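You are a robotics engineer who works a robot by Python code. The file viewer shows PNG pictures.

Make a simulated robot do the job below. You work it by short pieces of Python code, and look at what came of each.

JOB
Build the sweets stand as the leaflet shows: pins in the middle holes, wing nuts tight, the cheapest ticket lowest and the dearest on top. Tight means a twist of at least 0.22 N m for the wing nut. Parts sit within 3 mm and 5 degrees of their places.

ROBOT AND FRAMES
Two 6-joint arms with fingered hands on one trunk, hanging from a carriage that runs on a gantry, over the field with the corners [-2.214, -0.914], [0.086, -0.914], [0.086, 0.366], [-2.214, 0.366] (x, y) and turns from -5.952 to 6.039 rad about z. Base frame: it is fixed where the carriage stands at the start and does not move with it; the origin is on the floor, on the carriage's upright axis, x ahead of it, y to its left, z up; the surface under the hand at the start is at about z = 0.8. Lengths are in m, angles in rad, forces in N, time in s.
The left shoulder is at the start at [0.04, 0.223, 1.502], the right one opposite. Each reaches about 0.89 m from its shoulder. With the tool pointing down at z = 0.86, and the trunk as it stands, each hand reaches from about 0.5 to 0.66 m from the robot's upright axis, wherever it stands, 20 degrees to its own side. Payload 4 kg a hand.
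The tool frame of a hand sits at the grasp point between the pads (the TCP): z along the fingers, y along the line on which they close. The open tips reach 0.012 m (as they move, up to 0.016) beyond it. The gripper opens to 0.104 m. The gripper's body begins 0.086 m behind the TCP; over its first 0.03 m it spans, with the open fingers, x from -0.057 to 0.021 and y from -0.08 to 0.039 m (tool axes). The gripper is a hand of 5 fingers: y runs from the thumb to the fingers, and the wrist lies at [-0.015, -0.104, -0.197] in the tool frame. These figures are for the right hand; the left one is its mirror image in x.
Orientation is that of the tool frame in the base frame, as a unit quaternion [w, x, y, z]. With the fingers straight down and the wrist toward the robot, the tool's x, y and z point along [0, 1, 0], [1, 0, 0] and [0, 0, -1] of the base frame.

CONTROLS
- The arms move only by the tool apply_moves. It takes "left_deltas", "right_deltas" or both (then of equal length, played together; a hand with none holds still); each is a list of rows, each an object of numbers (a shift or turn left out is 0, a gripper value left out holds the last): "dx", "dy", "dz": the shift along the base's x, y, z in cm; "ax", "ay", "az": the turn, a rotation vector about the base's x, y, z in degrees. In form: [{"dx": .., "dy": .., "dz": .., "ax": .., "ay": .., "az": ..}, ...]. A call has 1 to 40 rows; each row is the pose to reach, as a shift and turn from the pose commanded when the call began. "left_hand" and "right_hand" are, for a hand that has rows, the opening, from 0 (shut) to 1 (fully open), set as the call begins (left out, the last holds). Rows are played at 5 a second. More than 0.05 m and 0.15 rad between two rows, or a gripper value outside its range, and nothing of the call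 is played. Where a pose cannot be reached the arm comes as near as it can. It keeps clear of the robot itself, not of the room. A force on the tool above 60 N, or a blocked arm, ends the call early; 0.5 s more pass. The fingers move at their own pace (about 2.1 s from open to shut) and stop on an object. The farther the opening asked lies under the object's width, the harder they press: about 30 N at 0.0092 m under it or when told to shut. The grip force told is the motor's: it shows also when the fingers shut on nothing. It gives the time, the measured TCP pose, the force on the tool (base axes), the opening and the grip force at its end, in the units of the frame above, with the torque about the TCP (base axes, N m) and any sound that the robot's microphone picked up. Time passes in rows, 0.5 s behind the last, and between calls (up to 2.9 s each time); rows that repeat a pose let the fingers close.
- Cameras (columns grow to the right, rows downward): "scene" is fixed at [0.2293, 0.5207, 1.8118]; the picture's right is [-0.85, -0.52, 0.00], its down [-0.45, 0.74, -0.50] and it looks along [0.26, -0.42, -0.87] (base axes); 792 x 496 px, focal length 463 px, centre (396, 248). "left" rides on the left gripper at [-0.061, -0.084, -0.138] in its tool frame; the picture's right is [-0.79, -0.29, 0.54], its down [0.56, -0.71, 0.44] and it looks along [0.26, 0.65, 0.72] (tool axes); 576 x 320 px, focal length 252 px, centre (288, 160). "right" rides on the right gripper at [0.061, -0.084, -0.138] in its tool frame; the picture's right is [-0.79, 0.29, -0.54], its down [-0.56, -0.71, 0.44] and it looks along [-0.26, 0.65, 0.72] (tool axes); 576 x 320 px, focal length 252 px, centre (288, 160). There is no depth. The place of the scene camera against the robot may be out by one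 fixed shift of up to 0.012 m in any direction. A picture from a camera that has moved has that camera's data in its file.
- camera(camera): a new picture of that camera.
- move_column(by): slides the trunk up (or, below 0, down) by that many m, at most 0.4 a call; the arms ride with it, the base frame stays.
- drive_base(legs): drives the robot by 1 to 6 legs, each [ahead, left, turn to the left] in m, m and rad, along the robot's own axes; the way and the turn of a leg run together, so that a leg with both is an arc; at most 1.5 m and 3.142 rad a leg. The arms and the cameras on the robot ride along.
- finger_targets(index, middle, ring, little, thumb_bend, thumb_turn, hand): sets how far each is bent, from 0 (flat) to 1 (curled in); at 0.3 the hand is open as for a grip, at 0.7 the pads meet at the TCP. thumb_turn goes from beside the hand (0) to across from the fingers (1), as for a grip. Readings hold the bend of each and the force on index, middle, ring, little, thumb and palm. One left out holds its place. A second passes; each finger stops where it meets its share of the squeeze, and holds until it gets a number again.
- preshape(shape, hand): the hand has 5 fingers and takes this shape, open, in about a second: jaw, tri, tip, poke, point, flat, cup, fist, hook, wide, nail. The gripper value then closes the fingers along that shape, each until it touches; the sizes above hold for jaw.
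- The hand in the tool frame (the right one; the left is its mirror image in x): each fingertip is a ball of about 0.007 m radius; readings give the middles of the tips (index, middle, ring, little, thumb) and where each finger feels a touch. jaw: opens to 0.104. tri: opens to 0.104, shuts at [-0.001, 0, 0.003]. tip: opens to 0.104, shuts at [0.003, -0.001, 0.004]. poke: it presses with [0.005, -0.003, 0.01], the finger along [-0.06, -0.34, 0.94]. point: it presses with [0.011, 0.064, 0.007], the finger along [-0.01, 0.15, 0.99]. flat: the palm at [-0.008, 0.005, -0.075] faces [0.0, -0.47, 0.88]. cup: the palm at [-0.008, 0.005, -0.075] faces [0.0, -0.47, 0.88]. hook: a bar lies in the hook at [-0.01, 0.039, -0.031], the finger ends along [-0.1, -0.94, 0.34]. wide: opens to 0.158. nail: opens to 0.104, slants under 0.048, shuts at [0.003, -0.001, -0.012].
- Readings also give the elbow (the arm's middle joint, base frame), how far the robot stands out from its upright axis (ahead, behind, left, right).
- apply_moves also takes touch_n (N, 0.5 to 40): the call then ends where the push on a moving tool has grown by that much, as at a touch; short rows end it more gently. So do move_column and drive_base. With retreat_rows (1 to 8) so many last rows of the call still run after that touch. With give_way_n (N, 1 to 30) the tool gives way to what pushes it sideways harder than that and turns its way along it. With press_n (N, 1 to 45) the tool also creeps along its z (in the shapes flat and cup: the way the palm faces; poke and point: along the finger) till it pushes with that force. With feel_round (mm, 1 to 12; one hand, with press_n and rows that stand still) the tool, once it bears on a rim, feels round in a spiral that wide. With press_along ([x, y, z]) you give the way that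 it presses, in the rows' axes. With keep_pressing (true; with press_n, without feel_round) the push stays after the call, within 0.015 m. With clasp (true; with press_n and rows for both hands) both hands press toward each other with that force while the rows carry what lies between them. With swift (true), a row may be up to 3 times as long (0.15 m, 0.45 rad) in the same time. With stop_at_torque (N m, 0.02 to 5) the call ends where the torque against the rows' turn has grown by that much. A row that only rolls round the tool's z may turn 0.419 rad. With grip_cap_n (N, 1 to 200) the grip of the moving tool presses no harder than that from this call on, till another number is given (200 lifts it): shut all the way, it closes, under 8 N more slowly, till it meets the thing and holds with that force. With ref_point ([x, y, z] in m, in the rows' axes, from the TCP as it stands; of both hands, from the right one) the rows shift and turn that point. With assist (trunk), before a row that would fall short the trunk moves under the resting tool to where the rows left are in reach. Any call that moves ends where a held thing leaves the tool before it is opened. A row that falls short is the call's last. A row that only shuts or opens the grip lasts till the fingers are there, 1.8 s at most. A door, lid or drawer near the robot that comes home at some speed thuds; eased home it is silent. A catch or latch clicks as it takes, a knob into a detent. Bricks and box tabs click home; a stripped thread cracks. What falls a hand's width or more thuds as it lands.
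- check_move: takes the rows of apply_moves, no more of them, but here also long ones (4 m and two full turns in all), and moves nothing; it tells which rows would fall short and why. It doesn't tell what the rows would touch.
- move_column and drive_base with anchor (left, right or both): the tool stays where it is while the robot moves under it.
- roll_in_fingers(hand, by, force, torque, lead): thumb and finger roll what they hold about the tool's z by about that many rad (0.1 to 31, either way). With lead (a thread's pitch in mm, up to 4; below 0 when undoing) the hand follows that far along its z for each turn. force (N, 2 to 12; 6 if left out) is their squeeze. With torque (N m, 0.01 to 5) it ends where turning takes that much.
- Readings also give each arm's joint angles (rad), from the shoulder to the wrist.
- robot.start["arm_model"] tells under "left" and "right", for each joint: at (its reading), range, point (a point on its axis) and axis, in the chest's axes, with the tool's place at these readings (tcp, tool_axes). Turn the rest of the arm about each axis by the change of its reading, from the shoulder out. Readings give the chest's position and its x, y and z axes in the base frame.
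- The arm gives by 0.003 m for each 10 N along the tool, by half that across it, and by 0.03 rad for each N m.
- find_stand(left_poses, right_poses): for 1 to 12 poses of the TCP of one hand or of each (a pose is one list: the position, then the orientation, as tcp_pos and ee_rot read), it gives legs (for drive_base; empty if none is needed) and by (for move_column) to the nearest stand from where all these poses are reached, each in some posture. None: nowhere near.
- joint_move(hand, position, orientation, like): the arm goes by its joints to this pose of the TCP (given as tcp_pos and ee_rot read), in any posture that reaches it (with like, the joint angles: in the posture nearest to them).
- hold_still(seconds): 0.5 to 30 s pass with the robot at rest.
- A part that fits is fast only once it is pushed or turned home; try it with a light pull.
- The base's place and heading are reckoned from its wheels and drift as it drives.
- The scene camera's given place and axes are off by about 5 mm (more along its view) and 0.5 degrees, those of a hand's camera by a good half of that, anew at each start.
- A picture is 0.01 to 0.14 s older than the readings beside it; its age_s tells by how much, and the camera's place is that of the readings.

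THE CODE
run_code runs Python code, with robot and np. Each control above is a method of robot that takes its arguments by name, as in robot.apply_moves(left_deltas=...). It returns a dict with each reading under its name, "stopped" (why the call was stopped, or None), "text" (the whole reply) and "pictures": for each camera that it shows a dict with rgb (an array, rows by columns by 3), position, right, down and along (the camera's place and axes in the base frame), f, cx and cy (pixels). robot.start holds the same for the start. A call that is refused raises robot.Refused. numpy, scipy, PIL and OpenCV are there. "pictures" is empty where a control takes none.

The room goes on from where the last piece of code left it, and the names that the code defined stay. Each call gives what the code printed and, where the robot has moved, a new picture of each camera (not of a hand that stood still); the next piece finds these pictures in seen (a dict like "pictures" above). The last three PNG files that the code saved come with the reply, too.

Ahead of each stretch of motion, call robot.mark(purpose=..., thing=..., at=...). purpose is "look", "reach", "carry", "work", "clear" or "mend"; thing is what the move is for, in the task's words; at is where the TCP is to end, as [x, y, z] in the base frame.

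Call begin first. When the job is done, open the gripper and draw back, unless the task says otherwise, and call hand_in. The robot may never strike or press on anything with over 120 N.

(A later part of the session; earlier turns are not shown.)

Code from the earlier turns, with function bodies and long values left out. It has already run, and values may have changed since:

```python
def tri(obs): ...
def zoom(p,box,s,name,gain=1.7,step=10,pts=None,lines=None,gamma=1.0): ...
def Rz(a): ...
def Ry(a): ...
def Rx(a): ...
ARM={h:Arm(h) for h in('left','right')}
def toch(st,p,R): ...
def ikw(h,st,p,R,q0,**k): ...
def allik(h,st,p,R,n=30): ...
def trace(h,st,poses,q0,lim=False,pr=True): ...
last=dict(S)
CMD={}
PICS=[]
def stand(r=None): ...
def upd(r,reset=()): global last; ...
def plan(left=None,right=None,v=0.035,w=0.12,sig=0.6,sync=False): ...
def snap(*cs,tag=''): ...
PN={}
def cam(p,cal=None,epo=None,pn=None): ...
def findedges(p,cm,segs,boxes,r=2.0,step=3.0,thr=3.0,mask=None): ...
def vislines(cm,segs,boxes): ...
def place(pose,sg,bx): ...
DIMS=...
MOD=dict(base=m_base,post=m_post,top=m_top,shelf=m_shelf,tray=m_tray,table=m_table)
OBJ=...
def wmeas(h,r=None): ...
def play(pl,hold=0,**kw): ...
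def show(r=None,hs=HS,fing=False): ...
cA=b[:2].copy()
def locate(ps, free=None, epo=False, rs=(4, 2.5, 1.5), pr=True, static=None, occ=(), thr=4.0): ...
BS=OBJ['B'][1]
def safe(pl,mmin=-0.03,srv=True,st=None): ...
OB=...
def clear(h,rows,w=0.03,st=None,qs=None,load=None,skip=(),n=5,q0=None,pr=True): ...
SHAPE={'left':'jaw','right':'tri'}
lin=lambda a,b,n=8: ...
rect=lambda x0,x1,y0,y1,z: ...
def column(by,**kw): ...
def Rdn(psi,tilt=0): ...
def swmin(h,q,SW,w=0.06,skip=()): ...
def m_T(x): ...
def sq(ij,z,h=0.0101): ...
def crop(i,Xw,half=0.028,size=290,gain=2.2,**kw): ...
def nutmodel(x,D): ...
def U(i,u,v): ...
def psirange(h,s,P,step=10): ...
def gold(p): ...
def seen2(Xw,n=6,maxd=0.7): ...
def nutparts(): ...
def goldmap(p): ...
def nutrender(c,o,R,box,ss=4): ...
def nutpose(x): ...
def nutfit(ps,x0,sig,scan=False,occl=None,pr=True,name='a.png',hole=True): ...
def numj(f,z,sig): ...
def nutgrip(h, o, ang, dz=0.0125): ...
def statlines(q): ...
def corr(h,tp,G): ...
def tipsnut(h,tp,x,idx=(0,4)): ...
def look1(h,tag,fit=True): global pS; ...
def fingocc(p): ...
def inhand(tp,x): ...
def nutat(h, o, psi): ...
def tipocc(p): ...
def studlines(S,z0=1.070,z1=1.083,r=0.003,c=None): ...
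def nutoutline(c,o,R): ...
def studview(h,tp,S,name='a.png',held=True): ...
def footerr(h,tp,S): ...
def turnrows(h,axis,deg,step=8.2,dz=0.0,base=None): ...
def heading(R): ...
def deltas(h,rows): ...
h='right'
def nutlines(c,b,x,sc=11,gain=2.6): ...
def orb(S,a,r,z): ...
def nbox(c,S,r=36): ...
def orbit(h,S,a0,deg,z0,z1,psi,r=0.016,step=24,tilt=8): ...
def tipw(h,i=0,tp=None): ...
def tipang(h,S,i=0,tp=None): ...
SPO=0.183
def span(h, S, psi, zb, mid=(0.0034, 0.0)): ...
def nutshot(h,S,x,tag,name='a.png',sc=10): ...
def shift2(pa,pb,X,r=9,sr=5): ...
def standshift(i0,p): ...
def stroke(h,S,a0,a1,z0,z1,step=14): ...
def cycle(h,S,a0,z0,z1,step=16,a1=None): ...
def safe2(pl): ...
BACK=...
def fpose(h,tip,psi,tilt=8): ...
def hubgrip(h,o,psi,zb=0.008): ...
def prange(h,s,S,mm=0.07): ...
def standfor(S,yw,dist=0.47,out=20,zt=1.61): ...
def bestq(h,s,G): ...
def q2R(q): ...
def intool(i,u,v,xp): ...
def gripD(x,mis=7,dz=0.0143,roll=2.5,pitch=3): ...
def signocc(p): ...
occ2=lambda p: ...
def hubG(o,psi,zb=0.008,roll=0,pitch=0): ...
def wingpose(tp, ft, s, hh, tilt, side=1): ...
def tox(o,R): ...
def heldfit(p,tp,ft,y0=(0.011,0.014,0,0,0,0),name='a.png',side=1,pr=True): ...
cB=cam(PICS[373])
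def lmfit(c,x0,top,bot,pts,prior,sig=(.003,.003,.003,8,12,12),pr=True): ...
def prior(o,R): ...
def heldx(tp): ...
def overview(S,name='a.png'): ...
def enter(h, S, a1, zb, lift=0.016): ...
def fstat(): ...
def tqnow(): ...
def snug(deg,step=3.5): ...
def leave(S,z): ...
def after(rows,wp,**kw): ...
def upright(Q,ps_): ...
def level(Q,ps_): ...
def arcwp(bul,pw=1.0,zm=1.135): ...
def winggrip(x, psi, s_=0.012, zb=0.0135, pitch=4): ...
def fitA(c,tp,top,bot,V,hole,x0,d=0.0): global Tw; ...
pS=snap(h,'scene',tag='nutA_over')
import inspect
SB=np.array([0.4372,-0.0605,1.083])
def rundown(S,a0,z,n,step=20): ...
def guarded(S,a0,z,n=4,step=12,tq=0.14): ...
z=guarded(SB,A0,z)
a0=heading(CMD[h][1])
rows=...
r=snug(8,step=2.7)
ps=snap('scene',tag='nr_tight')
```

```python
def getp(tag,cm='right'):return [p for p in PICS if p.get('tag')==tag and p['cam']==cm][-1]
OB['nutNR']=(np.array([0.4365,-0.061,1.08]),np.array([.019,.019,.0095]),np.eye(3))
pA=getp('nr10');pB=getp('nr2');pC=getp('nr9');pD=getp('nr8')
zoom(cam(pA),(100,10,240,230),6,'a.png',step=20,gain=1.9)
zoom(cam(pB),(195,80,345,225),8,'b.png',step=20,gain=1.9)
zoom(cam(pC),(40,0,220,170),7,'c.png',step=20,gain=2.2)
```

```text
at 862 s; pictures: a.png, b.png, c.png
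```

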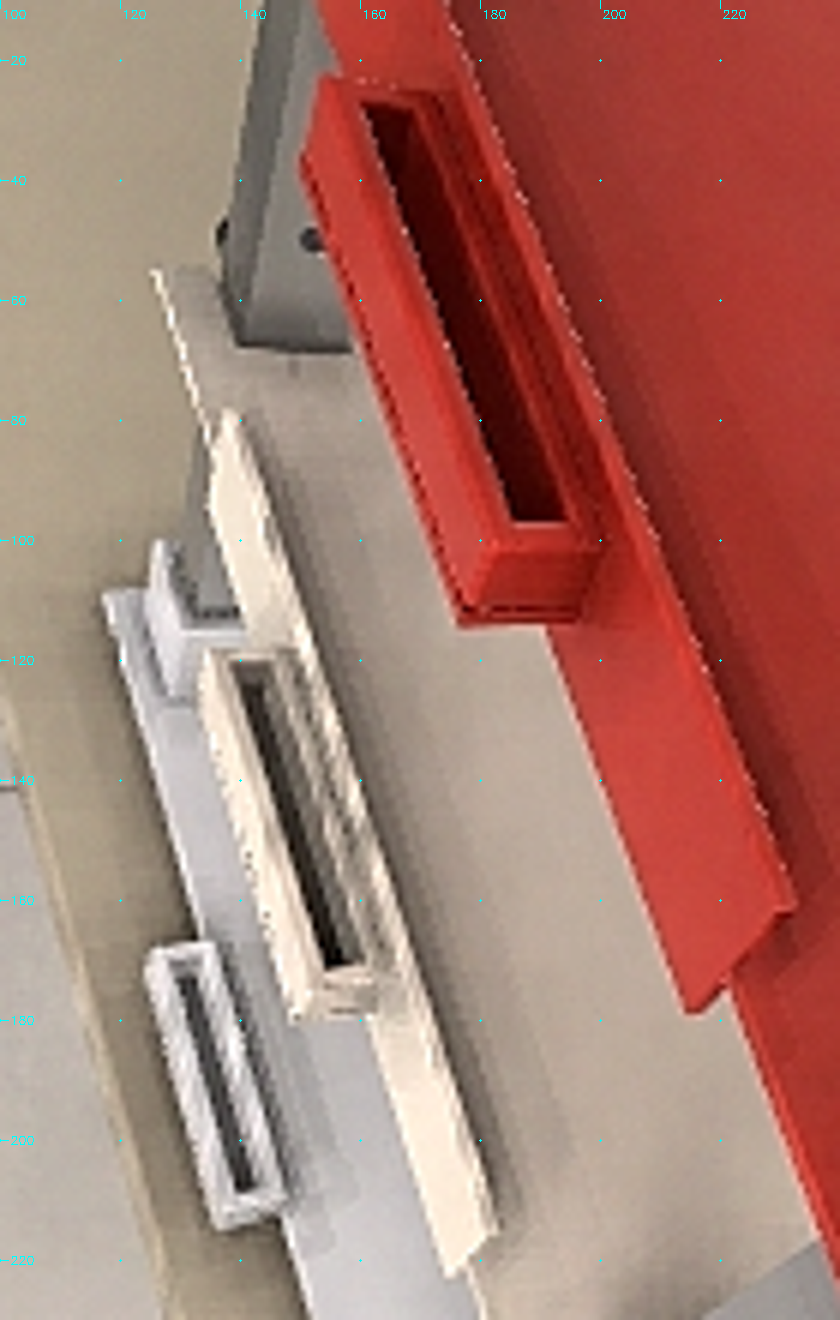

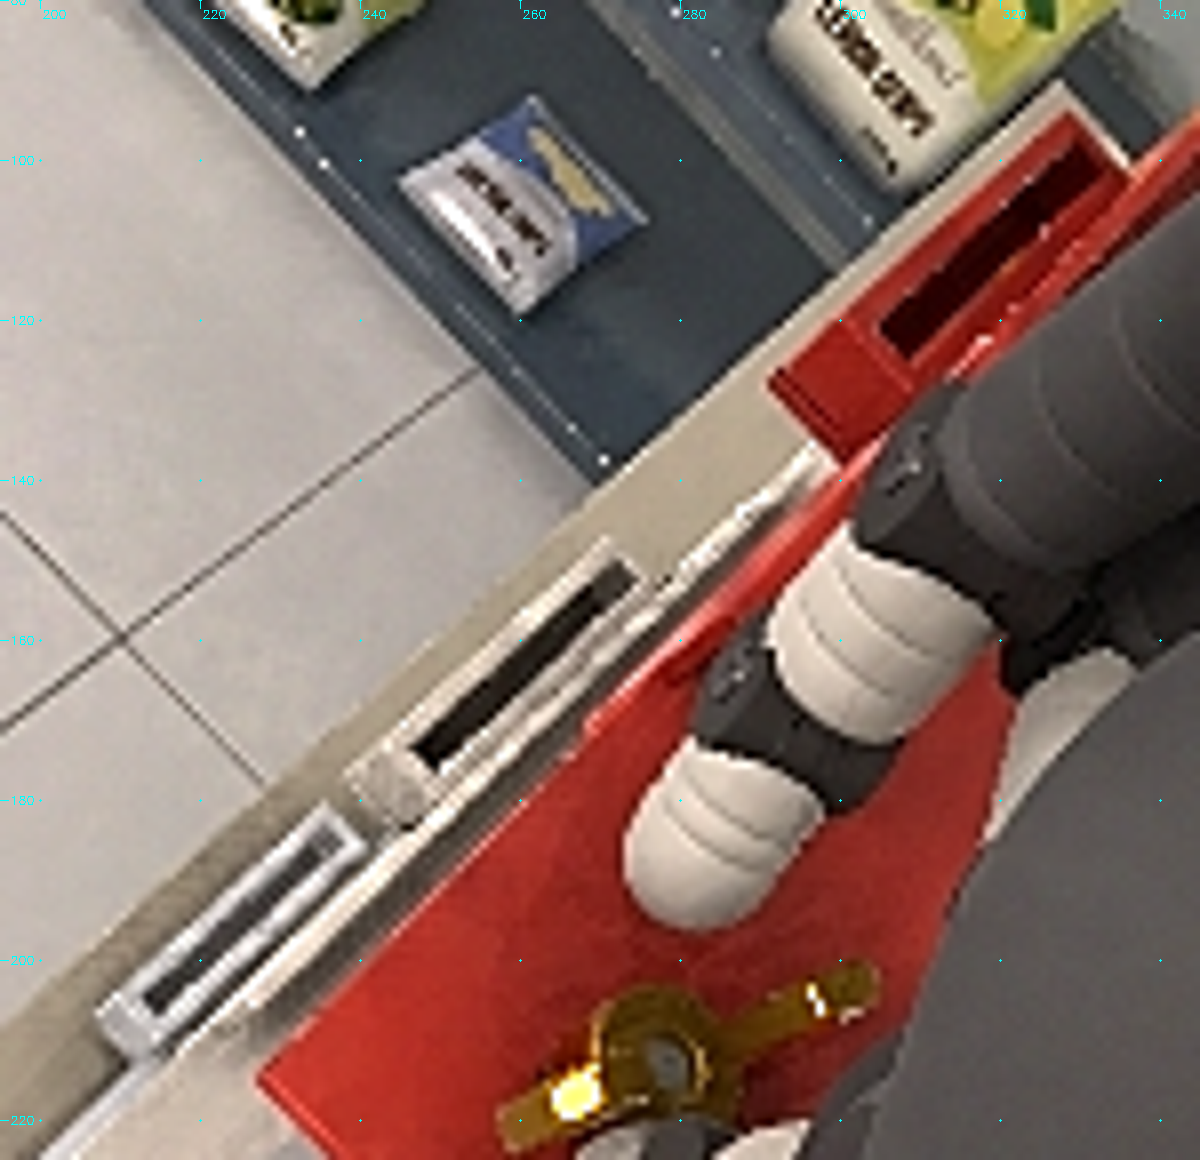

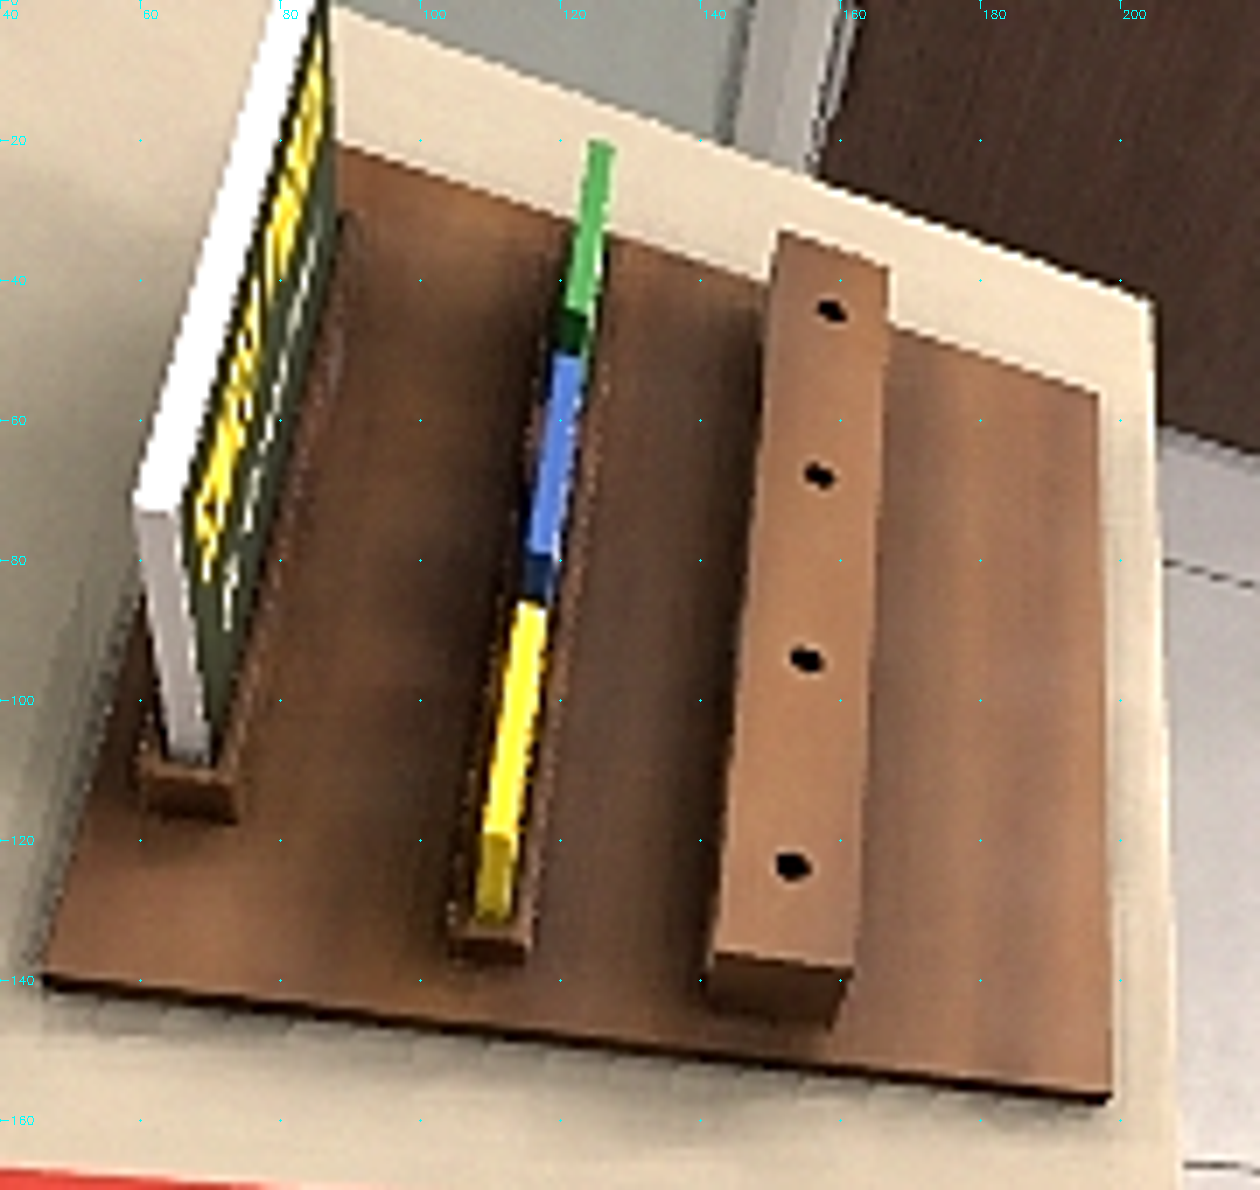

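```python
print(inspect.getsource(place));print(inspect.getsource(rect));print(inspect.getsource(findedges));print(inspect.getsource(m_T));print(MOD['topS'],MOD['shelfs'])
for tag,pp in (('A',pA),('B',pB)):
    locate([pp],static=['B','SHs'],rs=(3,2,1.5))
cA,cB=cam(pA),cam(pB)
def corners(uA,uB,pose):
    for a,b in zip(uA,uB):
        X,e=tri([(cA,*a),(cB,*b)]);print(np.round(Rz(-pose[2])@(X-[pose[0],pose[1],0]),4),e)
print('base');corners([(129.2,171.3),(132.8,171.0),(143.0,208.0),(139.3,208.5)],[(235.3,183.3),(238.2,186),(215.2,207),(212.5,204.3)],BS)
print('shelf');corners([(138.5,120.3),(144.5,120.3),(159.8,171.0),(154.0,171.5)],[(271.6,149.8),(275,153.3),(249.3,176.7),(246,173.3)],BS)
print('top');corners([(160.2,26.8),(169,27.7),(194.2,97.0),(185.0,97.2)],[(329.2,97.7),(333.5,102),(308.4,125),(304.3,120.5)],BS)
```

```text
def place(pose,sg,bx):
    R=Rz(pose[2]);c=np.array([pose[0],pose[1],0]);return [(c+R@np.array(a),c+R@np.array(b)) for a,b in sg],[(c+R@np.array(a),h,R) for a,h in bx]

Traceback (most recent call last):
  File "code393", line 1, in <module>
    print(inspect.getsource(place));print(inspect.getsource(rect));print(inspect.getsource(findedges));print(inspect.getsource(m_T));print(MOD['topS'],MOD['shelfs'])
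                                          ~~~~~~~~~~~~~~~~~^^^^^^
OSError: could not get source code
at 862 s; pictures: none, as the robot has not moved
```

```python
print(BS)
for tag,pp in (('A',pA),('B',pB)):
    locate([pp],static=['B','SHs'],rs=(3,2,1.5))
cA,cB=cam(pA),cam(pB)
def corners(uA,uB,pose):
    for a,b in zip(uA,uB):
        X,e=tri([(cA,*a),(cB,*b)]);print(np.round(Rz(-pose[2])@(X-[pose[0],pose[1],0]),4),e)
print('base');corners([(129.2,171.3),(132.8,171.0),(143.0,208.0),(139.3,208.5)],[(235.3,183.3),(238.2,186),(215.2,207),(212.5,204.3)],BS)
print('shelf');corners([(138.5,120.3),(144.5,120.3),(159.8,171.0),(154.0,171.5)],[(271.6,149.8),(275,153.3),(249.3,176.7),(246,173.3)],BS)
print('top');corners([(160.2,26.8),(169,27.7),(194.2,97.0),(185.0,97.2)],[(329.2,97.7),(333.5,102),(308.4,125),(304.3,120.5)],BS)
```

```text
[ 0.5076  0.0627 -0.7484]
epo [ 0.0034  0.0012 -0.0032] r/B:59(0.22) r/SHs:44(0.20)
epo [ 0.0034  0.0012 -0.0032] r/B:44(0.18) r/SHs:8(0.42)
base
[-0.1022  0.0266  0.8253] [array([ 0.1 , -0.12]), array([-0.12, -0.  ])]
[-0.0958  0.0289  0.8207] [array([ 0.72, -0.79]), array([-0.81, -0.04])]
[-0.0964 -0.03    0.8192] [array([ 0.46, -0.55]), array([-0.57, -0.03])]
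[-0.1022 -0.0306  0.8218] [array([ 0.01, -0.02]), array([-0.02, -0.  ])]
shelf
[-0.1017  0.0332  0.9508] [array([ 0.02, -0.03]), array([-0.03,  0.  ])]
[-0.0949  0.0344  0.949 ] [array([ 0.38, -0.45]), array([-0.43,  0.01])]
[-0.0963 -0.0307  0.9527] [array([ 0.51, -0.62]), array([-0.63, -0.02])]
[-0.1022 -0.0305  0.9528] [array([ 0.25, -0.3 ]), array([-0.3 , -0.01])]
top
[-0.1005  0.0331  1.0784] [array([ 0.08, -0.12]), array([-0.09,  0.02])]
[-0.0938  0.0344  1.078 ] [array([ 0.15, -0.23]), array([-0.19,  0.05])]
[-0.0954 -0.031   1.0802] [array([ 0.42, -0.56]), array([-0.51,  0.07])]
[-0.1013 -0.0305  1.0795] [array([ 0.66, -0.86]), array([-0.78,  0.09])]
at 862 s; pictures: none, as the robot has not moved
```

```python
import time
def Rw(p,yaw=0,skew=7.0):
    # pinch across the width: thumb on the +y edge, fingers pointing ahead and down by p degrees
    s,c=np.sin(np.radians(p)),np.cos(np.radians(p));R=np.c_[[s,0,c],[0,-1,0],[c,0,-s]]
    return Rz(yaw)@R@Rz(skew)
def Rt(tau=0,yaw=0):return Rz(yaw)@Ry(-tau)@Rdn(0)
print(Rt(4)[:,2],Rw(55)@[0.009,0.074,0.001])
PO=dict(bp=([0.5424,-0.364,0.847],Rt(4)),bs=([0.4093,0.0638,1.115],Rt(0)),yp=([0.5424,-0.289,0.846],Rw(55)),ys=([0.4086,0.0636,0.99],Rw(55)),
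        gp=([0.5424,-0.439,0.846],Rw(55)),gs=([0.4088,0.064,0.85],Rw(55)),sp=([0.5955,-0.362,0.893],Rt(0)),ss=([0.578,0.061,1.17],Rt(0)))
PO={k:(np.array(v[0]),v[1]) for k,v in PO.items()}
s0=[-0.012,0.022,1.42,np.radians(30)]
for k,G in PO.items():
    print(k,[(np.round(q,2).tolist(),round(float(ARM[h].margin(q)),2)) for q in allik(h,s0,*G,n=16)])
print(ARM[h].rng)
```

```text
[ 0.0698  0.     -0.9976] [ 0.0005 -0.0745 -0.0009]
bp [([-0.61, 1.1, 0.0, 1.35, -2.66, 0.25, -2.18], 0.2), ([-0.61, 0.82, 0.0, 1.45, -0.04, -0.33, 1.21], 0.54)]
bs []
yp [([-0.26, 0.33, 0.0, 1.47, -0.51, -1.25, 2.69], 0.32)]
ys []
gp [([-0.46, 0.65, 0.0, 1.37, -0.24, -1.01, 2.84], 0.16)]
gs []
sp [([-0.5, 1.16, 0.0, 1.24, -2.07, 0.34, -2.75], 0.25), ([-0.53, 0.97, 0.0, 1.52, 0.39, -0.5, 0.94], 0.62)]
ss [([0.51, -0.23, 0.0, 1.94, -0.55, -1.82, 0.26], -0.03)]
[[-1.1519  2.9671]
 [-0.4014  2.5656]
 [ 0.      0.    ]
 [ 0.0349  2.5133]
 [-2.8623  2.8623]
 [-2.0071  2.0071]
 [-3.002   3.002 ]]
at 862 s; pictures: none, as the robot has not moved
```

```python
def solve(s,G,seeds):
    best=None
    for q0 in seeds:
        q,e=ikw(h,s,G[0],G[1],np.array(q0,float))
        if e<1e-3 and q[5]<0:
            m=min(ARM[h].margin(q),abs(q[5])-0.15)
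            if best is None or m>best[0]:best=(m,q)
    return best or (-1,None)
SEED={'b':[[-0.3,0.6,0,1.5,0,-0.6,0.8],[0.4,0,0,1.8,-0.5,-1.5,0.3]],'y':[[-0.26,0.33,0,1.47,-0.5,-1.25,2.6],[0.2,0,0,1.2,-0.8,-1.5,2.2]]}
SEED['g']=SEED['y'];SEED['s']=SEED['b']
t0=time.time();RES=[]
for yw in (10,25,40,55,70):
  for x in (-0.14,-0.07,0,0.07):
    for y in (-0.1,0,0.1,0.2,0.3,0.4):
      for zt in (1.25,1.37,1.49,1.61):
        s=[x,y,zt,np.radians(yw)]
        RES.append((s,{k:solve(s,G,SEED[k[0]]) for k,G in PO.items()}))
  print(yw,time.time()-t0)
  if time.time()-t0>100:break
def top(keys,n=6):
    o=sorted(RES,key=lambda r:-min(r[1][k][0] for k in keys))[:n]
    for s,d in o:print(keys,np.round(s[:3],2),round(np.degrees(s[3])),[round(float(d[k][0]),2) for k in keys])
for ks in (['bp','bs'],['yp','ys'],['gp','gs'],['sp','ss']):top(ks)
```

```text
10 84.4409065246582
25 156.43397092819214
['bp', 'bs'] [-0.14  0.1   1.37] 25 [0.4, -0.03]
['bp', 'bs'] [-0.14 -0.1   1.25] 10 [0.42, -1.0]
['bp', 'bs'] [-0.14 -0.1   1.37] 10 [0.37, -1.0]
['bp', 'bs'] [-0.14 -0.1   1.49] 10 [-1.0, -1.0]
['bp', 'bs'] [-0.14 -0.1   1.61] 10 [-1.0, -1.0]
['bp', 'bs'] [-0.14  0.    1.25] 10 [0.65, -1.0]
['yp', 'ys'] [-0.14  0.3   1.37] 25 [0.31, 0.25]
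['yp', 'ys'] [0.   0.4  1.37] 10 [0.46, 0.25]
['yp', 'ys'] [-0.07  0.3   1.37] 25 [0.45, 0.23]
['yp', 'ys'] [-0.07  0.4   1.37] 25 [0.21, 0.23]
['yp', 'ys'] [0.07 0.4  1.37] 10 [0.49, 0.13]
['yp', 'ys'] [0.   0.4  1.37] 25 [0.3, 0.11]
['gp', 'gs'] [-0.07  0.3   1.25] 25 [0.4, 0.22]
['gp', 'gs'] [0.07 0.4  1.25] 10 [0.37, 0.17]
['gp', 'gs'] [0.   0.3  1.37] 25 [0.18, 0.12]
['gp', 'gs'] [-0.14  0.2   1.25] 25 [0.71, 0.02]
['gp', 'gs'] [0.07 0.3  1.37] 25 [0.0, -0.0]
['gp', 'gs'] [-0.07  0.2   1.37] 25 [0.49, -0.04]
['sp', 'ss'] [0.   0.2  1.49] 25 [0.24, 0.27]
['sp', 'ss'] [-0.14  0.1   1.37] 25 [0.55, 0.24]
['sp', 'ss'] [-0.07  0.1   1.49] 25 [0.37, 0.18]
['sp', 'ss'] [0.07 0.2  1.49] 25 [0.13, 0.13]
['sp', 'ss'] [0.07 0.3  1.25] 10 [0.34, 0.09]
['sp', 'ss'] [-0.07  0.1   1.37] 25 [0.5, 0.09]
at 862 s; pictures: none, as the robot has not moved
```

```python
for s,d in RES:
    if abs(np.degrees(s[3])-25)<1 and s[1] in(0.2,0.3) and s[2] in (1.37,1.49) and s[0]<0.05:print(np.round(s[:3],2),{k:round(float(v[0]),2) for k,v in d.items()})
s=[-0.07,0.3,1.37,np.radians(25)]
for k,G in PO.items():
    print(k,[(np.round(q,2).tolist(),round(float(ARM[h].margin(q)),2)) for q in allik(h,s,*G,n=12)])
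```

```text
[-0.14  0.2   1.37] {'bp': -1.0, 'bs': 0.01, 'yp': 0.58, 'ys': 0.01, 'gp': -1.0, 'gs': 0.06, 'sp': -1.0, 'ss': 0.19}
[-0.14  0.2   1.49] {'bp': -1.0, 'bs': 0.35, 'yp': -1.0, 'ys': 0.06, 'gp': -1.0, 'gs': 0.11, 'sp': -1.0, 'ss': 0.48}
[-0.14  0.3   1.37] {'bp': -1.0, 'bs': -1.0, 'yp': 0.31, 'ys': 0.25, 'gp': -1.0, 'gs': 0.3, 'sp': -1.0, 'ss': 0.3}
[-0.14  0.3   1.49] {'bp': -1.0, 'bs': 0.29, 'yp': -1.0, 'ys': 0.3, 'gp': -1.0, 'gs': 0.24, 'sp': -1.0, 'ss': 0.58}
[-0.07  0.2   1.37] {'bp': 0.21, 'bs': -1.0, 'yp': 0.42, 'ys': -0.16, 'gp': 0.49, 'gs': -0.04, 'sp': 0.5, 'ss': 0.04}
[-0.07  0.2   1.49] {'bp': -1.0, 'bs': 0.16, 'yp': 0.24, 'ys': -0.05, 'gp': -1.0, 'gs': 0.04, 'sp': -1.0, 'ss': 0.37}
[-0.07  0.3   1.37] {'bp': -1.0, 'bs': -1.0, 'yp': 0.45, 'ys': 0.23, 'gp': -1.0, 'gs': 0.22, 'sp': -1.0, 'ss': 0.38}
[-0.07  0.3   1.49] {'bp': -1.0, 'bs': -1.0, 'yp': -1.0, 'ys': 0.22, 'gp': -1.0, 'gs': 0.22, 'sp': -1.0, 'ss': 0.53}
[0.   0.2  1.37] {'bp': -0.13, 'bs': -1.0, 'yp': 0.22, 'ys': -1.0, 'gp': 0.18, 'gs': -0.16, 'sp': 0.08, 'ss': -1.0}
[0.   0.2  1.49] {'bp': -1.0, 'bs': 0.01, 'yp': 0.19, 'ys': -0.19, 'gp': -1.0, 'gs': -0.03, 'sp': 0.24, 'ss': 0.27}
[0.   0.3  1.37] {'bp': 0.16, 'bs': -1.0, 'yp': 0.14, 'ys': 0.05, 'gp': 0.18, 'gs': 0.12, 'sp': -1.0, 'ss': -1.0}
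[0.   0.3  1.49] {'bp': -1.0, 'bs': -1.0, 'yp': 0.12, 'ys': 0.11, 'gp': -1.0, 'gs': 0.16, 'sp': -1.0, 'ss': -1.0}
bp []
bs []
yp [([-0.23, 1.06, 0.0, 0.99, -2.81, 0.75, -0.78], 0.05), ([-0.24, 0.83, 0.0, 1.07, 0.0, -0.8, 2.55], 0.45)]
ys [([-0.23, 0.03, 0.0, 2.16, -0.77, -1.72, 2.14], 0.23)]
gp []
gs [([-0.3, 0.02, 0.0, 1.75, -0.79, -1.38, 2.47], 0.22)]
sp []
ss [([-0.25, 1.76, 0.0, 2.13, 0.94, -0.99, 1.31], 0.38), ([0.31, 1.28, 0.0, 1.78, -2.17, 1.41, -2.53], 0.47), ([0.26, 1.01, 0.0, 2.1, 0.69, -1.65, 0.79], 0.36), ([-0.32, 2.03, 0.0, 1.75, -1.73, 0.71, -2.19], 0.54)]
at 862 s; pictures: none, as the robot has not moved
```

```python
QS=dict(bp=[-0.6,1.1,0,1.2,0.2,-0.5,1],bs=[0.2,0.1,0,1.9,-0.4,-1.5,0.2],yp=[-0.24,0.83,0,1.07,0,-0.8,2.55],ys=[-0.23,0.03,0,2.16,-0.77,-1.72,2.14],gp=[-0.3,1,0,0.9,0,-0.7,2.5],gs=[-0.3,0.02,0,1.75,-0.79,-1.38,2.47],sp=[-0.5,1.1,0,1.2,0.3,-0.5,1],ss=[0.26,0.5,0,2.0,0.2,-1.5,0.5])
def mg(s,k,G=None,q0=None):
    G=G or PO[k];q,e=ARM[h].ik(*toch(s,*G),np.array(q0 if q0 is not None else QS[k],float),it=25,lim=False)
    if e>1e-3:return -0.3-e*5,q
    return min(ARM[h].margin(q),-q[5]-0.1,(q[3]-0.45)*0.8),q
print(ARM[h].eff)
t0=time.time()
for xyw in ([-0.07,0.2,25],[-0.07,0.25,25],[-0.03,0.28,20],[0,0.33,15],[-0.1,0.2,30],[-0.03,0.23,25]):
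    print(xyw)
    for k in PO:
        print('   ',k,' '.join('%5.2f'%mg([xyw[0],xyw[1],zt,np.radians(xyw[2])],k)[0] for zt in (1.2,1.26,1.32,1.38,1.44,1.5,1.56,1.62)))
print(time.time()-t0)
```

```text
[[-1.1519  2.9671]
 [-0.2     2.5656]
 [ 0.      0.    ]
 [ 0.3     2.5133]
 [-2.8623  2.8623]
 [-2.0071  2.0071]
 [-3.002   3.002 ]]
[-0.07, 0.2, 25]
    bp -0.72 -0.41  0.11  0.28 -0.32 -0.66 -0.74 -0.98
    bs -0.67 -0.52 -0.30 -0.04  0.07  0.19  0.26  0.25
    yp -0.59  0.19  0.38  0.42  0.39 -0.03 -0.68 -1.03
    ys -0.23 -0.23 -0.20 -0.15 -0.10 -0.05 -0.00  0.04
    gp -1.20 -0.33  0.42  0.28 -0.38 -0.56 -0.80 -1.00
    gs -0.18 -0.13 -0.08 -0.03  0.01  0.05 -0.13 -0.39
    sp -0.58 -0.32  0.51  0.30 -0.44 -0.71 -0.78 -0.92
    ss -0.29 -0.20 -0.08  0.06  0.22  0.39  0.49  0.45
[-0.07, 0.25, 25]
    bp -0.46 -0.40  0.32 -0.31 -0.68 -0.85 -1.04 -1.07
    bs -0.38 -0.37 -0.37 -0.31 -0.00  0.14  0.30  0.46
    yp -0.83 -0.11  0.34  0.42  0.29 -0.34 -0.78 -1.07
    ys -0.02 -0.00  0.00  0.02  0.05  0.08  0.10  0.13
    gp -1.10  0.23  0.36 -0.10 -0.60 -0.87 -1.12 -1.36
    gs  0.01  0.03  0.06  0.09  0.11  0.13 -0.08 -0.33
    sp -0.33  0.41  0.21 -0.51 -0.79 -0.96 -0.98 -1.02
    ss -0.29 -0.17 -0.02  0.14  0.30  0.46  0.62  0.61
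[-0.03, 0.28, 20]
    bp -0.49 -0.44  0.39 -0.31 -0.68 -0.81 -0.89 -1.17
    bs -0.41 -0.39 -0.36 -0.32 -0.07  0.08  0.24  0.42
    yp -0.82  0.03  0.39  0.47  0.32 -0.31 -0.59 -1.03
    ys -0.11 -0.13 -0.11 -0.06 -0.01  0.03  0.07  0.10
    gp -1.00  0.39  0.36 -0.07 -0.57 -0.84 -1.10 -1.34
    gs -0.09 -0.05  0.00  0.04  0.08  0.11 -0.05 -0.51
    sp -0.31  0.42  0.23 -0.47 -0.75 -0.95 -0.91 -1.11
    ss -0.35 -0.23 -0.07  0.10  0.26  0.43  0.59  0.56
[0, 0.33, 15]
    bp -0.63 -0.73  0.09 -0.61 -0.88 -0.94 -1.08 -1.32
    bs -0.50 -0.57 -0.56 -0.58 -0.40  0.05  0.22  0.40
    yp -0.77  0.27  0.51  0.53  0.23 -0.37 -0.62 -0.86
    ys -0.04 -0.06 -0.04 -0.00  0.04  0.08  0.11  0.14
    gp -0.42  0.44  0.17 -0.44 -0.66 -0.91 -1.16 -1.39
    gs -0.03  0.01  0.05  0.09  0.12  0.14 -0.01 -0.44
    sp  0.33  0.17 -0.47 -0.73 -0.86 -0.94 -1.12 -1.10
    ss -0.35 -0.20 -0.02  0.15  0.30  0.44  0.55  0.59
[-0.1, 0.2, 30]
    bp -0.62 -0.41  0.10  0.28 -0.53 -0.77 -0.78 -1.00
    bs -0.55 -0.25 -0.15 -0.04  0.07  0.19  0.35  0.41
    yp -0.83 -0.32  0.26  0.35  0.33 -0.31 -0.79 -1.13
    ys -0.05  0.01  0.01  0.03  0.05  0.08  0.10  0.12
    gp -1.44 -0.40  0.38  0.15 -0.52 -0.81 -1.08 -1.32
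    gs  0.02  0.04  0.06  0.08  0.11  0.12 -0.13 -0.40
    sp -0.40 -0.51  0.38  0.01 -0.63 -0.87 -0.84 -1.07
    ss -0.25 -0.15 -0.01  0.14  0.29  0.45  0.61  0.60
[-0.03, 0.23, 25]
    bp -0.86 -0.51 -0.31  0.20 -0.31 -0.68 -0.80 -1.10
    bs -0.88 -0.67 -0.37 -0.18 -0.08  0.06  0.22  0.31
    yp -0.84 -0.54  0.16  0.30  0.31  0.12 -0.49 -0.93
    ys -0.26 -0.27 -0.22 -0.16 -0.10 -0.04  0.01  0.05
    gp -2.14 -0.64  0.21  0.33 -0.33 -0.71 -0.99 -1.24
    gs -0.21 -0.14 -0.08 -0.03  0.02  0.06 -0.10 -0.55
    sp -0.61 -0.42  0.25  0.38 -0.33 -0.64 -0.71 -0.99
    ss -0.42 -0.30 -0.14  0.03  0.21  0.38  0.54  0.54
5.089119911193848
at 862 s; pictures: none, as the robot has not moved
```

```python
ZS=(1.24,1.28,1.32,1.36,1.40,1.44,1.5,1.56,1.62)
print('      ',' '.join('%5.2f'%z_ for z_ in ZS))
def tab(xyw,ks):
    print(xyw)
    for k in ks:
        o=[mg([xyw[0],xyw[1],zt,np.radians(xyw[2])],k) for zt in ZS];b=int(np.argmax([a[0] for a in o]))
        print('   ',k,' '.join('%5.2f'%a[0] for a in o),np.round(o[b][1],2))
QS['bp']=[-0.4,0.9,0,1.1,0.2,-0.5,1]
tab([-0.15,0.0125,30.4],['bp','sp'])
tab([-0.07,0.29,25],list(PO))
tab([-0.09,0.27,27],list(PO))
tab([-0.04,0.3,24],list(PO))
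tab([-0.1,0.12,25],['bp','bs','sp','ss'])
```

```text
1.24  1.28  1.32  1.36  1.40  1.44  1.50  1.56  1.62
[-0.15, 0.0125, 30.4]
    bp -0.52  0.46  0.49  0.47  0.41  0.33 -0.09 -0.54 -0.75 [-0.29  1.    0.    1.44  0.55 -0.59  0.73]
    sp  0.23  0.76  0.68  0.58  0.46  0.29 -0.37 -0.58 -0.77 [-0.03  1.09  0.    1.4   0.81 -0.87  0.5 ]
[-0.07, 0.29, 25]
    bp -0.61  0.25 -0.07 -0.58 -0.79 -0.95 -1.10 -1.15 -1.22 [-0.26  1.29  0.    0.77  2.06 -0.57 -0.74]
    bs -0.58 -0.64 -0.73 -0.62 -0.69 -0.60  0.13  0.29  0.47 [-0.48  0.44  0.    2.04 -0.04 -1.02  0.77]
    yp -0.59  0.14  0.34  0.42  0.39  0.15 -0.44 -0.82 -1.01 [-0.27  0.85  0.    1.15  0.02 -0.85  2.58]
    ys -0.06  0.05  0.17  0.18  0.18  0.18  0.19  0.20  0.20 [-0.21  0.    0.    1.3  -0.89 -1.14  2.75]
    gp  0.37  0.33  0.12 -0.41 -0.58 -0.74 -0.98 -1.22 -1.45 [-0.71  1.33  0.    1.04  0.58 -0.52  2.63]
    gs  0.18  0.18  0.19  0.19  0.19  0.20  0.19 -0.05 -0.67 [-0.25 -0.    0.    1.48 -0.86 -1.23  2.64]
    sp  0.13 -0.33 -0.61 -0.76 -0.93 -1.07 -0.83 -0.97 -1.14 [ 0.31  1.25  0.    0.61  1.47 -0.93 -0.58]
    ss -0.12  0.02  0.15  0.26  0.36  0.44  0.54  0.65  0.74 [ 0.03  0.54  0.    1.72  0.22 -1.16  0.56]
[-0.09, 0.27, 27]
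    bp -0.54  0.29  0.07 -0.54 -0.76 -0.92 -1.10 -1.06 -1.19 [-0.33  1.31  0.    0.81  2.08 -0.51 -0.67]
    bs -0.60 -0.65 -0.66 -0.66 -0.63 -0.50  0.16  0.32  0.50 [-0.43  0.42  0.    2.01 -0.05 -1.05  0.77]
    yp -0.67  0.16  0.34  0.42  0.38  0.14 -0.56 -0.90 -0.89 [-0.25  0.84  0.    1.14  0.01 -0.88  2.59]
    ys -0.07  0.03  0.14  0.19  0.19  0.19  0.19  0.20  0.20 [-0.17  0.    0.    1.26 -0.88 -1.17  2.77]
    gp  0.29  0.35  0.14 -0.41 -0.57 -0.73 -0.98 -1.21 -1.44 [-0.35  1.12  0.    0.89  0.46 -0.6   2.37]
    gs  0.19  0.19  0.19  0.19  0.19  0.20  0.17 -0.06 -0.34 [-0.21 -0.    0.    1.44 -0.85 -1.26  2.66]
    sp  0.17 -0.32 -0.59 -0.76 -0.91 -1.05 -1.14 -1.08 -1.10 [ 0.22  1.27  0.    0.66  1.51 -0.89 -0.51]
    ss -0.12 -0.00  0.12  0.23  0.33  0.42  0.55  0.69  0.73 [ 0.07  0.53  0.    1.67  0.2  -1.17  0.56]
[-0.04, 0.3, 24]
    bp -0.60 -0.80  0.15 -0.47 -0.68 -0.86 -0.91 -1.19 -1.27 [-0.14  1.19  0.    0.64  2.04 -0.62 -0.9 ]
    bs -0.61 -0.68 -0.68 -0.80 -0.64 -0.66 -0.31  0.24  0.42 [-0.57  0.44  0.    2.09 -0.07 -0.98  0.78]
    yp -0.84 -0.32  0.22  0.34  0.40  0.25 -0.36 -0.73 -1.00 [-0.25  0.77  0.    1.03 -0.09 -0.74  2.6 ]
    ys -0.03  0.09  0.14  0.14  0.14  0.15  0.16  0.17  0.19 [-0.29 -0.01  0.    1.36 -0.92 -1.12  2.76]
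    gp -0.32  0.41  0.23 -0.31 -0.50 -0.67 -0.92 -1.17 -1.40 [-0.52  1.17  0.    0.96  0.46 -0.52  2.49]
    gs  0.14  0.14  0.15  0.16  0.17  0.18  0.18 -0.05 -0.47 [-0.26 -0.01  0.    1.26 -0.95 -1.08  2.82]
    sp -0.76  0.15 -0.37 -0.66 -0.72 -0.87 -0.89 -1.21 -1.12 [ 0.15  1.24  0.    0.64  1.62 -0.84 -0.63]
    ss -0.09  0.10  0.28  0.30  0.32  0.36  0.44  0.56  0.70 [-0.06  0.56  0.    1.81  0.22 -1.17  0.6 ]
[-0.1, 0.12, 25]
    bp -0.43  0.14  0.31  0.35  0.34  0.31 -0.42 -0.64 -0.88 [-0.25  0.97  0.    1.24  0.86 -0.45  0.29]
    bs -0.28 -0.18 -0.07 -0.08 -0.07 -0.06 -0.03  0.00  0.04 [-0.11 -0.16  0.    1.84 -0.42 -1.13  0.43]
    sp  0.39  0.62  0.63  0.53  0.39  0.18 -0.46 -0.63 -0.83 [-0.04  1.08  0.    1.24  0.99 -0.74  0.2 ]
    ss -0.09 -0.04  0.03  0.11  0.20  0.28  0.28  0.27  0.26 [ 0.57  0.08  0.    1.74 -0.18 -1.71  0.33]
at 862 s; pictures: none, as the robot has not moved
```

```python
OB['sign']=(np.array([0.5955,-0.362,0.854]),np.array([.003,.08,.046]),np.eye(3))
OB['baseH']=(np.array([0.4088,0.064,0.8135]),np.array([.0075,.0345,.008]),Rz(-0.75))
OB['shelfH']=(np.array([0.4085,0.0638,0.945]),np.array([.0075,.0345,.008]),Rz(-0.85))
OB['shelf']=(np.array([0.4166,0.0636,0.944]),np.array([.0015,.085,.016]),Rz(-0.85))
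OB['shelfB']=(np.array([0.598,0.061,0.944]),np.array([.0015,.085,.016]),Rz(-0.85))
rows=leave(SB,z)
up=(np.array([0.44,-0.085,1.14]),Rt(2,42))
pl=after(rows,[up],v=0.02)
safe(pl);clear(h,pl[h][4:],0.02);clear(h,pl[h][-1:],0.104)
robot.mark(purpose='clear',thing='wing nut',at=[float(x) for x in up[0]])
r=play(pl,right_hand=SPO);show(r,hs=[h])
if not r['stopped']:
    robot.mark(purpose='reach',thing='ticket WAFERS 20',at=[0.5424,-0.364,0.846])
    r=upd(robot.preshape(shape='tri',hand=h));SHAPE[h]='tri';show(r,hs=[h],fing=True)
    tp=look1(h,'nuts_done');standshift(372,pS[1])
```

```text
right 8 rows m 0.54 |q6| 1.02 dq 0.14 end [-0.11  0.51  0.    1.88  0.55 -1.05 -0.06]
  clear right nutNR-hand24 14mm@0; post-1-1-hand0 21mm@0; redT-hand24 34mm@0; redTl-hand0 41mm@0; redTh-hand0 84mm@0
  clear right nutNR-hand0 46mm@0; post-1-1-hand0 58mm@0; redT-hand0 61mm@0; redTl-hand0 75mm@0; nutFR-hand0 85mm@0
t 863.7 stopped: None | stand [-0.15   0.012  1.616  0.531]
  right [ 0.4386 -0.0844  1.1395] [ 0.2 -2.1 41.7] err [-1.4  0.6 -0.5] [ 0.2  0.1 -0.3] F [0.2, 0.3, -0.2] T [0.0, 0.06, 0.01] w 0.0179 g 0.1 q [-0.13  0.5   0.    1.89  0.54 -1.04 -0.05]
   stops so far: 1, the hardest at 65 N
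t 864.6 stopped: None | stand [-0.15   0.013  1.616  0.531]
  right [ 0.4386 -0.0841  1.1394] [ 0.2 -2.1 41.7] err [-1.4  0.9 -0.6] [ 0.2  0.1 -0.3] F [-0.8, 0.5, 0.0] T [-0.01, -0.02, -0.02] w 0.0991 g 0.0 q [-0.13  0.5   0.    1.89  0.54 -1.04 -0.05]
    ff [0.1, 0.1, 0.0, 0.1, 0.0, 0.0] tips [[0.0099, 0.053, 0.0054], [-0.0102, 0.0506, 0.0036], [-0.0264, -0.0069, -0.0546], [-0.0423, -0.0102, -0.0617], [0.0004, -0.0577, 0.0014]]
   stops so far: 1, the hardest at 65 N
base NL [-0.2  0.1]  base FL [-0.  -0.1]  base hold [-0.2  0.5]  top NL [ 0.5 -0.8]  top FL [ 0.4 -1.5]  top NR [ 0.2 -3.3]  leaflet [-0. -0.]
at 865 s; pictures: scene, right
```

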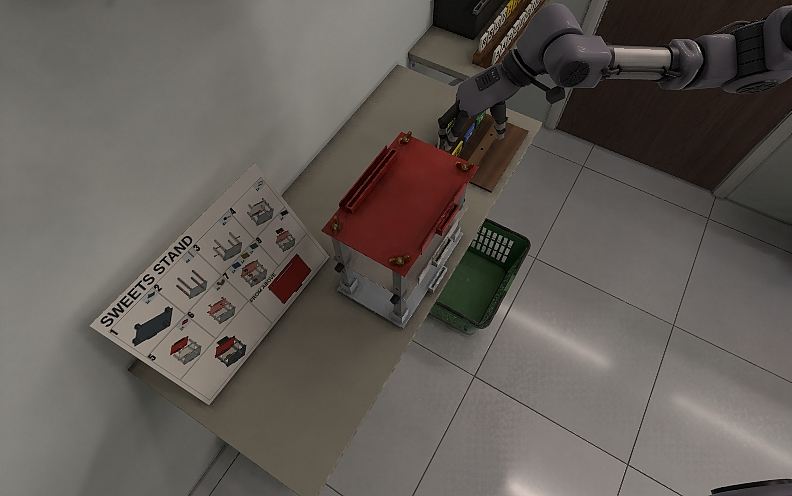

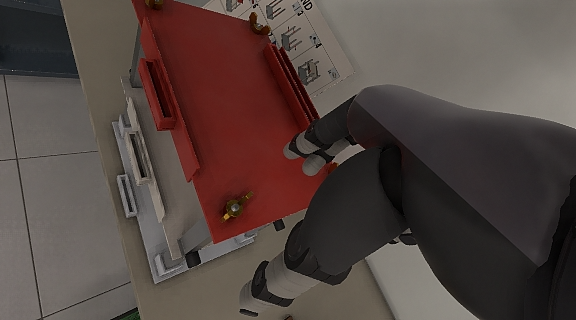

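```python
DZ=1.42-stand()[2]
hov=(np.array([0.540,-0.364,0.897]),Rt(3.5))
hi=(hov[0]-[0,0,DZ],hov[1])
pl=plan(right=[(np.array([0.47,-0.2,1.135]),Rt(3,22)),hi],v=0.04,w=0.12)
safe(pl);clear(h,pl[h],0.1)
q1=trace(h,stand(),pl[h],last[h+'_joint angles'],pr=False)[-1]
s0=stand();s1=[s0[0],s0[1],1.42,s0[3]]
print(swmin(h,q1,lin(s0,s1,8),0.02),swmin('left',last['left_joint angles'],lin(s0,s1,8),0.07))
r=play(pl,right_hand=0.02/0.104);show(r,hs=[h])
if not r['stopped']:
    r=column(float(1.42-stand()[2]))
    tp=look1(h,'blue_hov');print(tp[0],PN.get(pS[0]['i']))
```

```text
right 10 rows m 0.63 |q6| 0.56 dq 0.16 end [-0.17  0.85  0.    1.28  0.54 -0.56  0.54]
  clear right nutNR-hand0 46mm@0; post-1-1-hand0 57mm@0; redT-hand0 59mm@1; nutFR-hand6 67mm@1; redTl-hand0 77mm@0
0.019555091696024866 0.25016966471471186
t 867.2 stopped: None | stand [-0.15   0.012  1.616  0.531]
  right [ 0.5379 -0.3661  1.093 ] [ 0.2 -3.4 -0.4] err [-2.1 -2.1 -0.1] [ 0.2  0.1 -0.4] F [-0.5, 0.8, -0.7] T [0.01, 0.04, -0.01] w 0.0201 g 0.0 q [-0.18  0.85  0.    1.28  0.54 -0.55  0.56]
   stops so far: 1, the hardest at 65 N
t 870.1 stopped: None | stand [-0.15   0.013  1.423  0.531]
  left [0.2941 0.5911 1.0937] [-14.   47.8 111. ] err [2.1 0.2 2.7] [ 0.   0.  -0.1] F [0.4, 0.0, -0.7] T [0.0, 0.02, 0.01] w 0.0657 g 0.1 q [ 0.88  0.13  0.    1.04  0.3  -1.77  1.56]
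  right [ 0.5389 -0.3653  0.8972] [ 0.  -3.4 -0.3] err [-1.1 -1.3  0.2] [ 0.   0.1 -0.3] F [-0.3, 0.5, 0.2] T [-0.02, -0.01, 0.02] w 0.0201 g 0.0 q [-0.18  0.85  0.    1.28  0.54 -0.55  0.55]
   stops so far: 1, the hardest at 65 N
[ 0.5393 -0.3638  0.8969] [-0.      0.001   0.0003  0.0008 -0.0001  0.0003]
at 870 s; pictures: scene, right, left
```

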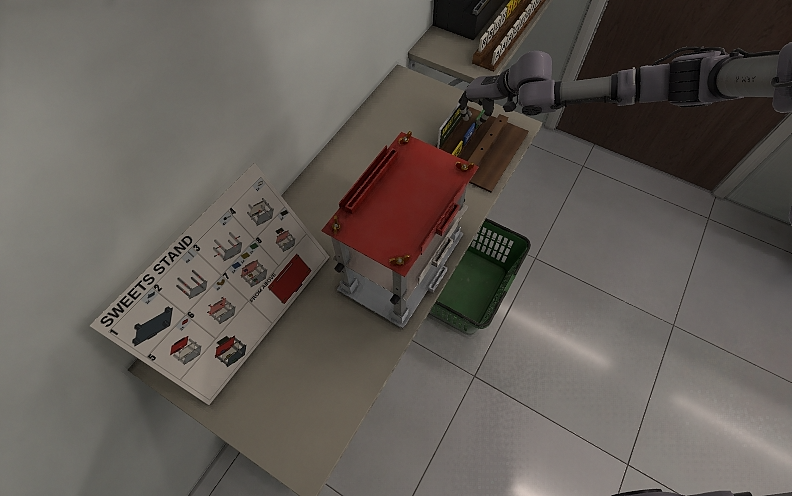

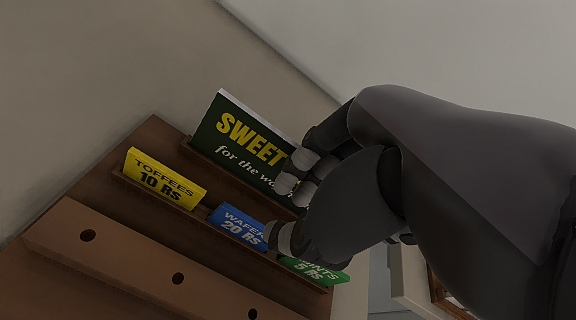

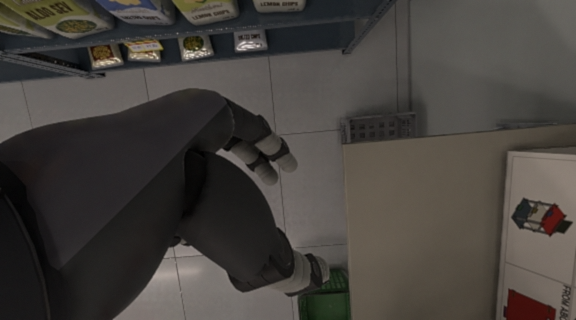

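```python
def tpose(x):
    # x: top-edge middle (3), yaw, lean about y, roll about x (deg)
    return np.array(x[:3],float),Rz(x[3])@Ry(x[4])@Rx(x[5])
TK=(0.0048,0.060,0.044)
def tbox(x,d=None):
    d=d or TK;o,R=tpose(x);V={(i,j,k):o+R@np.array([i*d[0]/2,j*d[1]/2,-k*d[2]]) for i in(-1,1) for j in(-1,1) for k in(0,1)}
    sg=[(V[a],V[b]) for a in V for b in V if a<b and sum(u!=v for u,v in zip(a,b))==1]
    return sg,[(o+R@np.array([0,0,-d[2]/2]),np.array(d)/2-0.0003,R)]
c=cam(pS[0])
XT={'y':[0.5424,-0.289,0.852,0,0,0],'b':[0.5424,-0.364,0.852,0,0,0],'g':[0.5424,-0.439,0.852,0,0,0]};XS=[0.5955,-0.362,0.90,0,0,0];SGN=(0.005,0.16,0.092)
L=sum([vislines(c,*tbox(x)) for x in XT.values()],[])+vislines(c,*tbox(XS,SGN))
zoom(c,(100,80,360,300),5,'a.png',step=20,gain=2.2,lines=L)
zoom(c,(100,80,360,300),5,'b.png',step=20,gain=2.2)
```

```text
at 870 s; pictures: a.png, b.png
```

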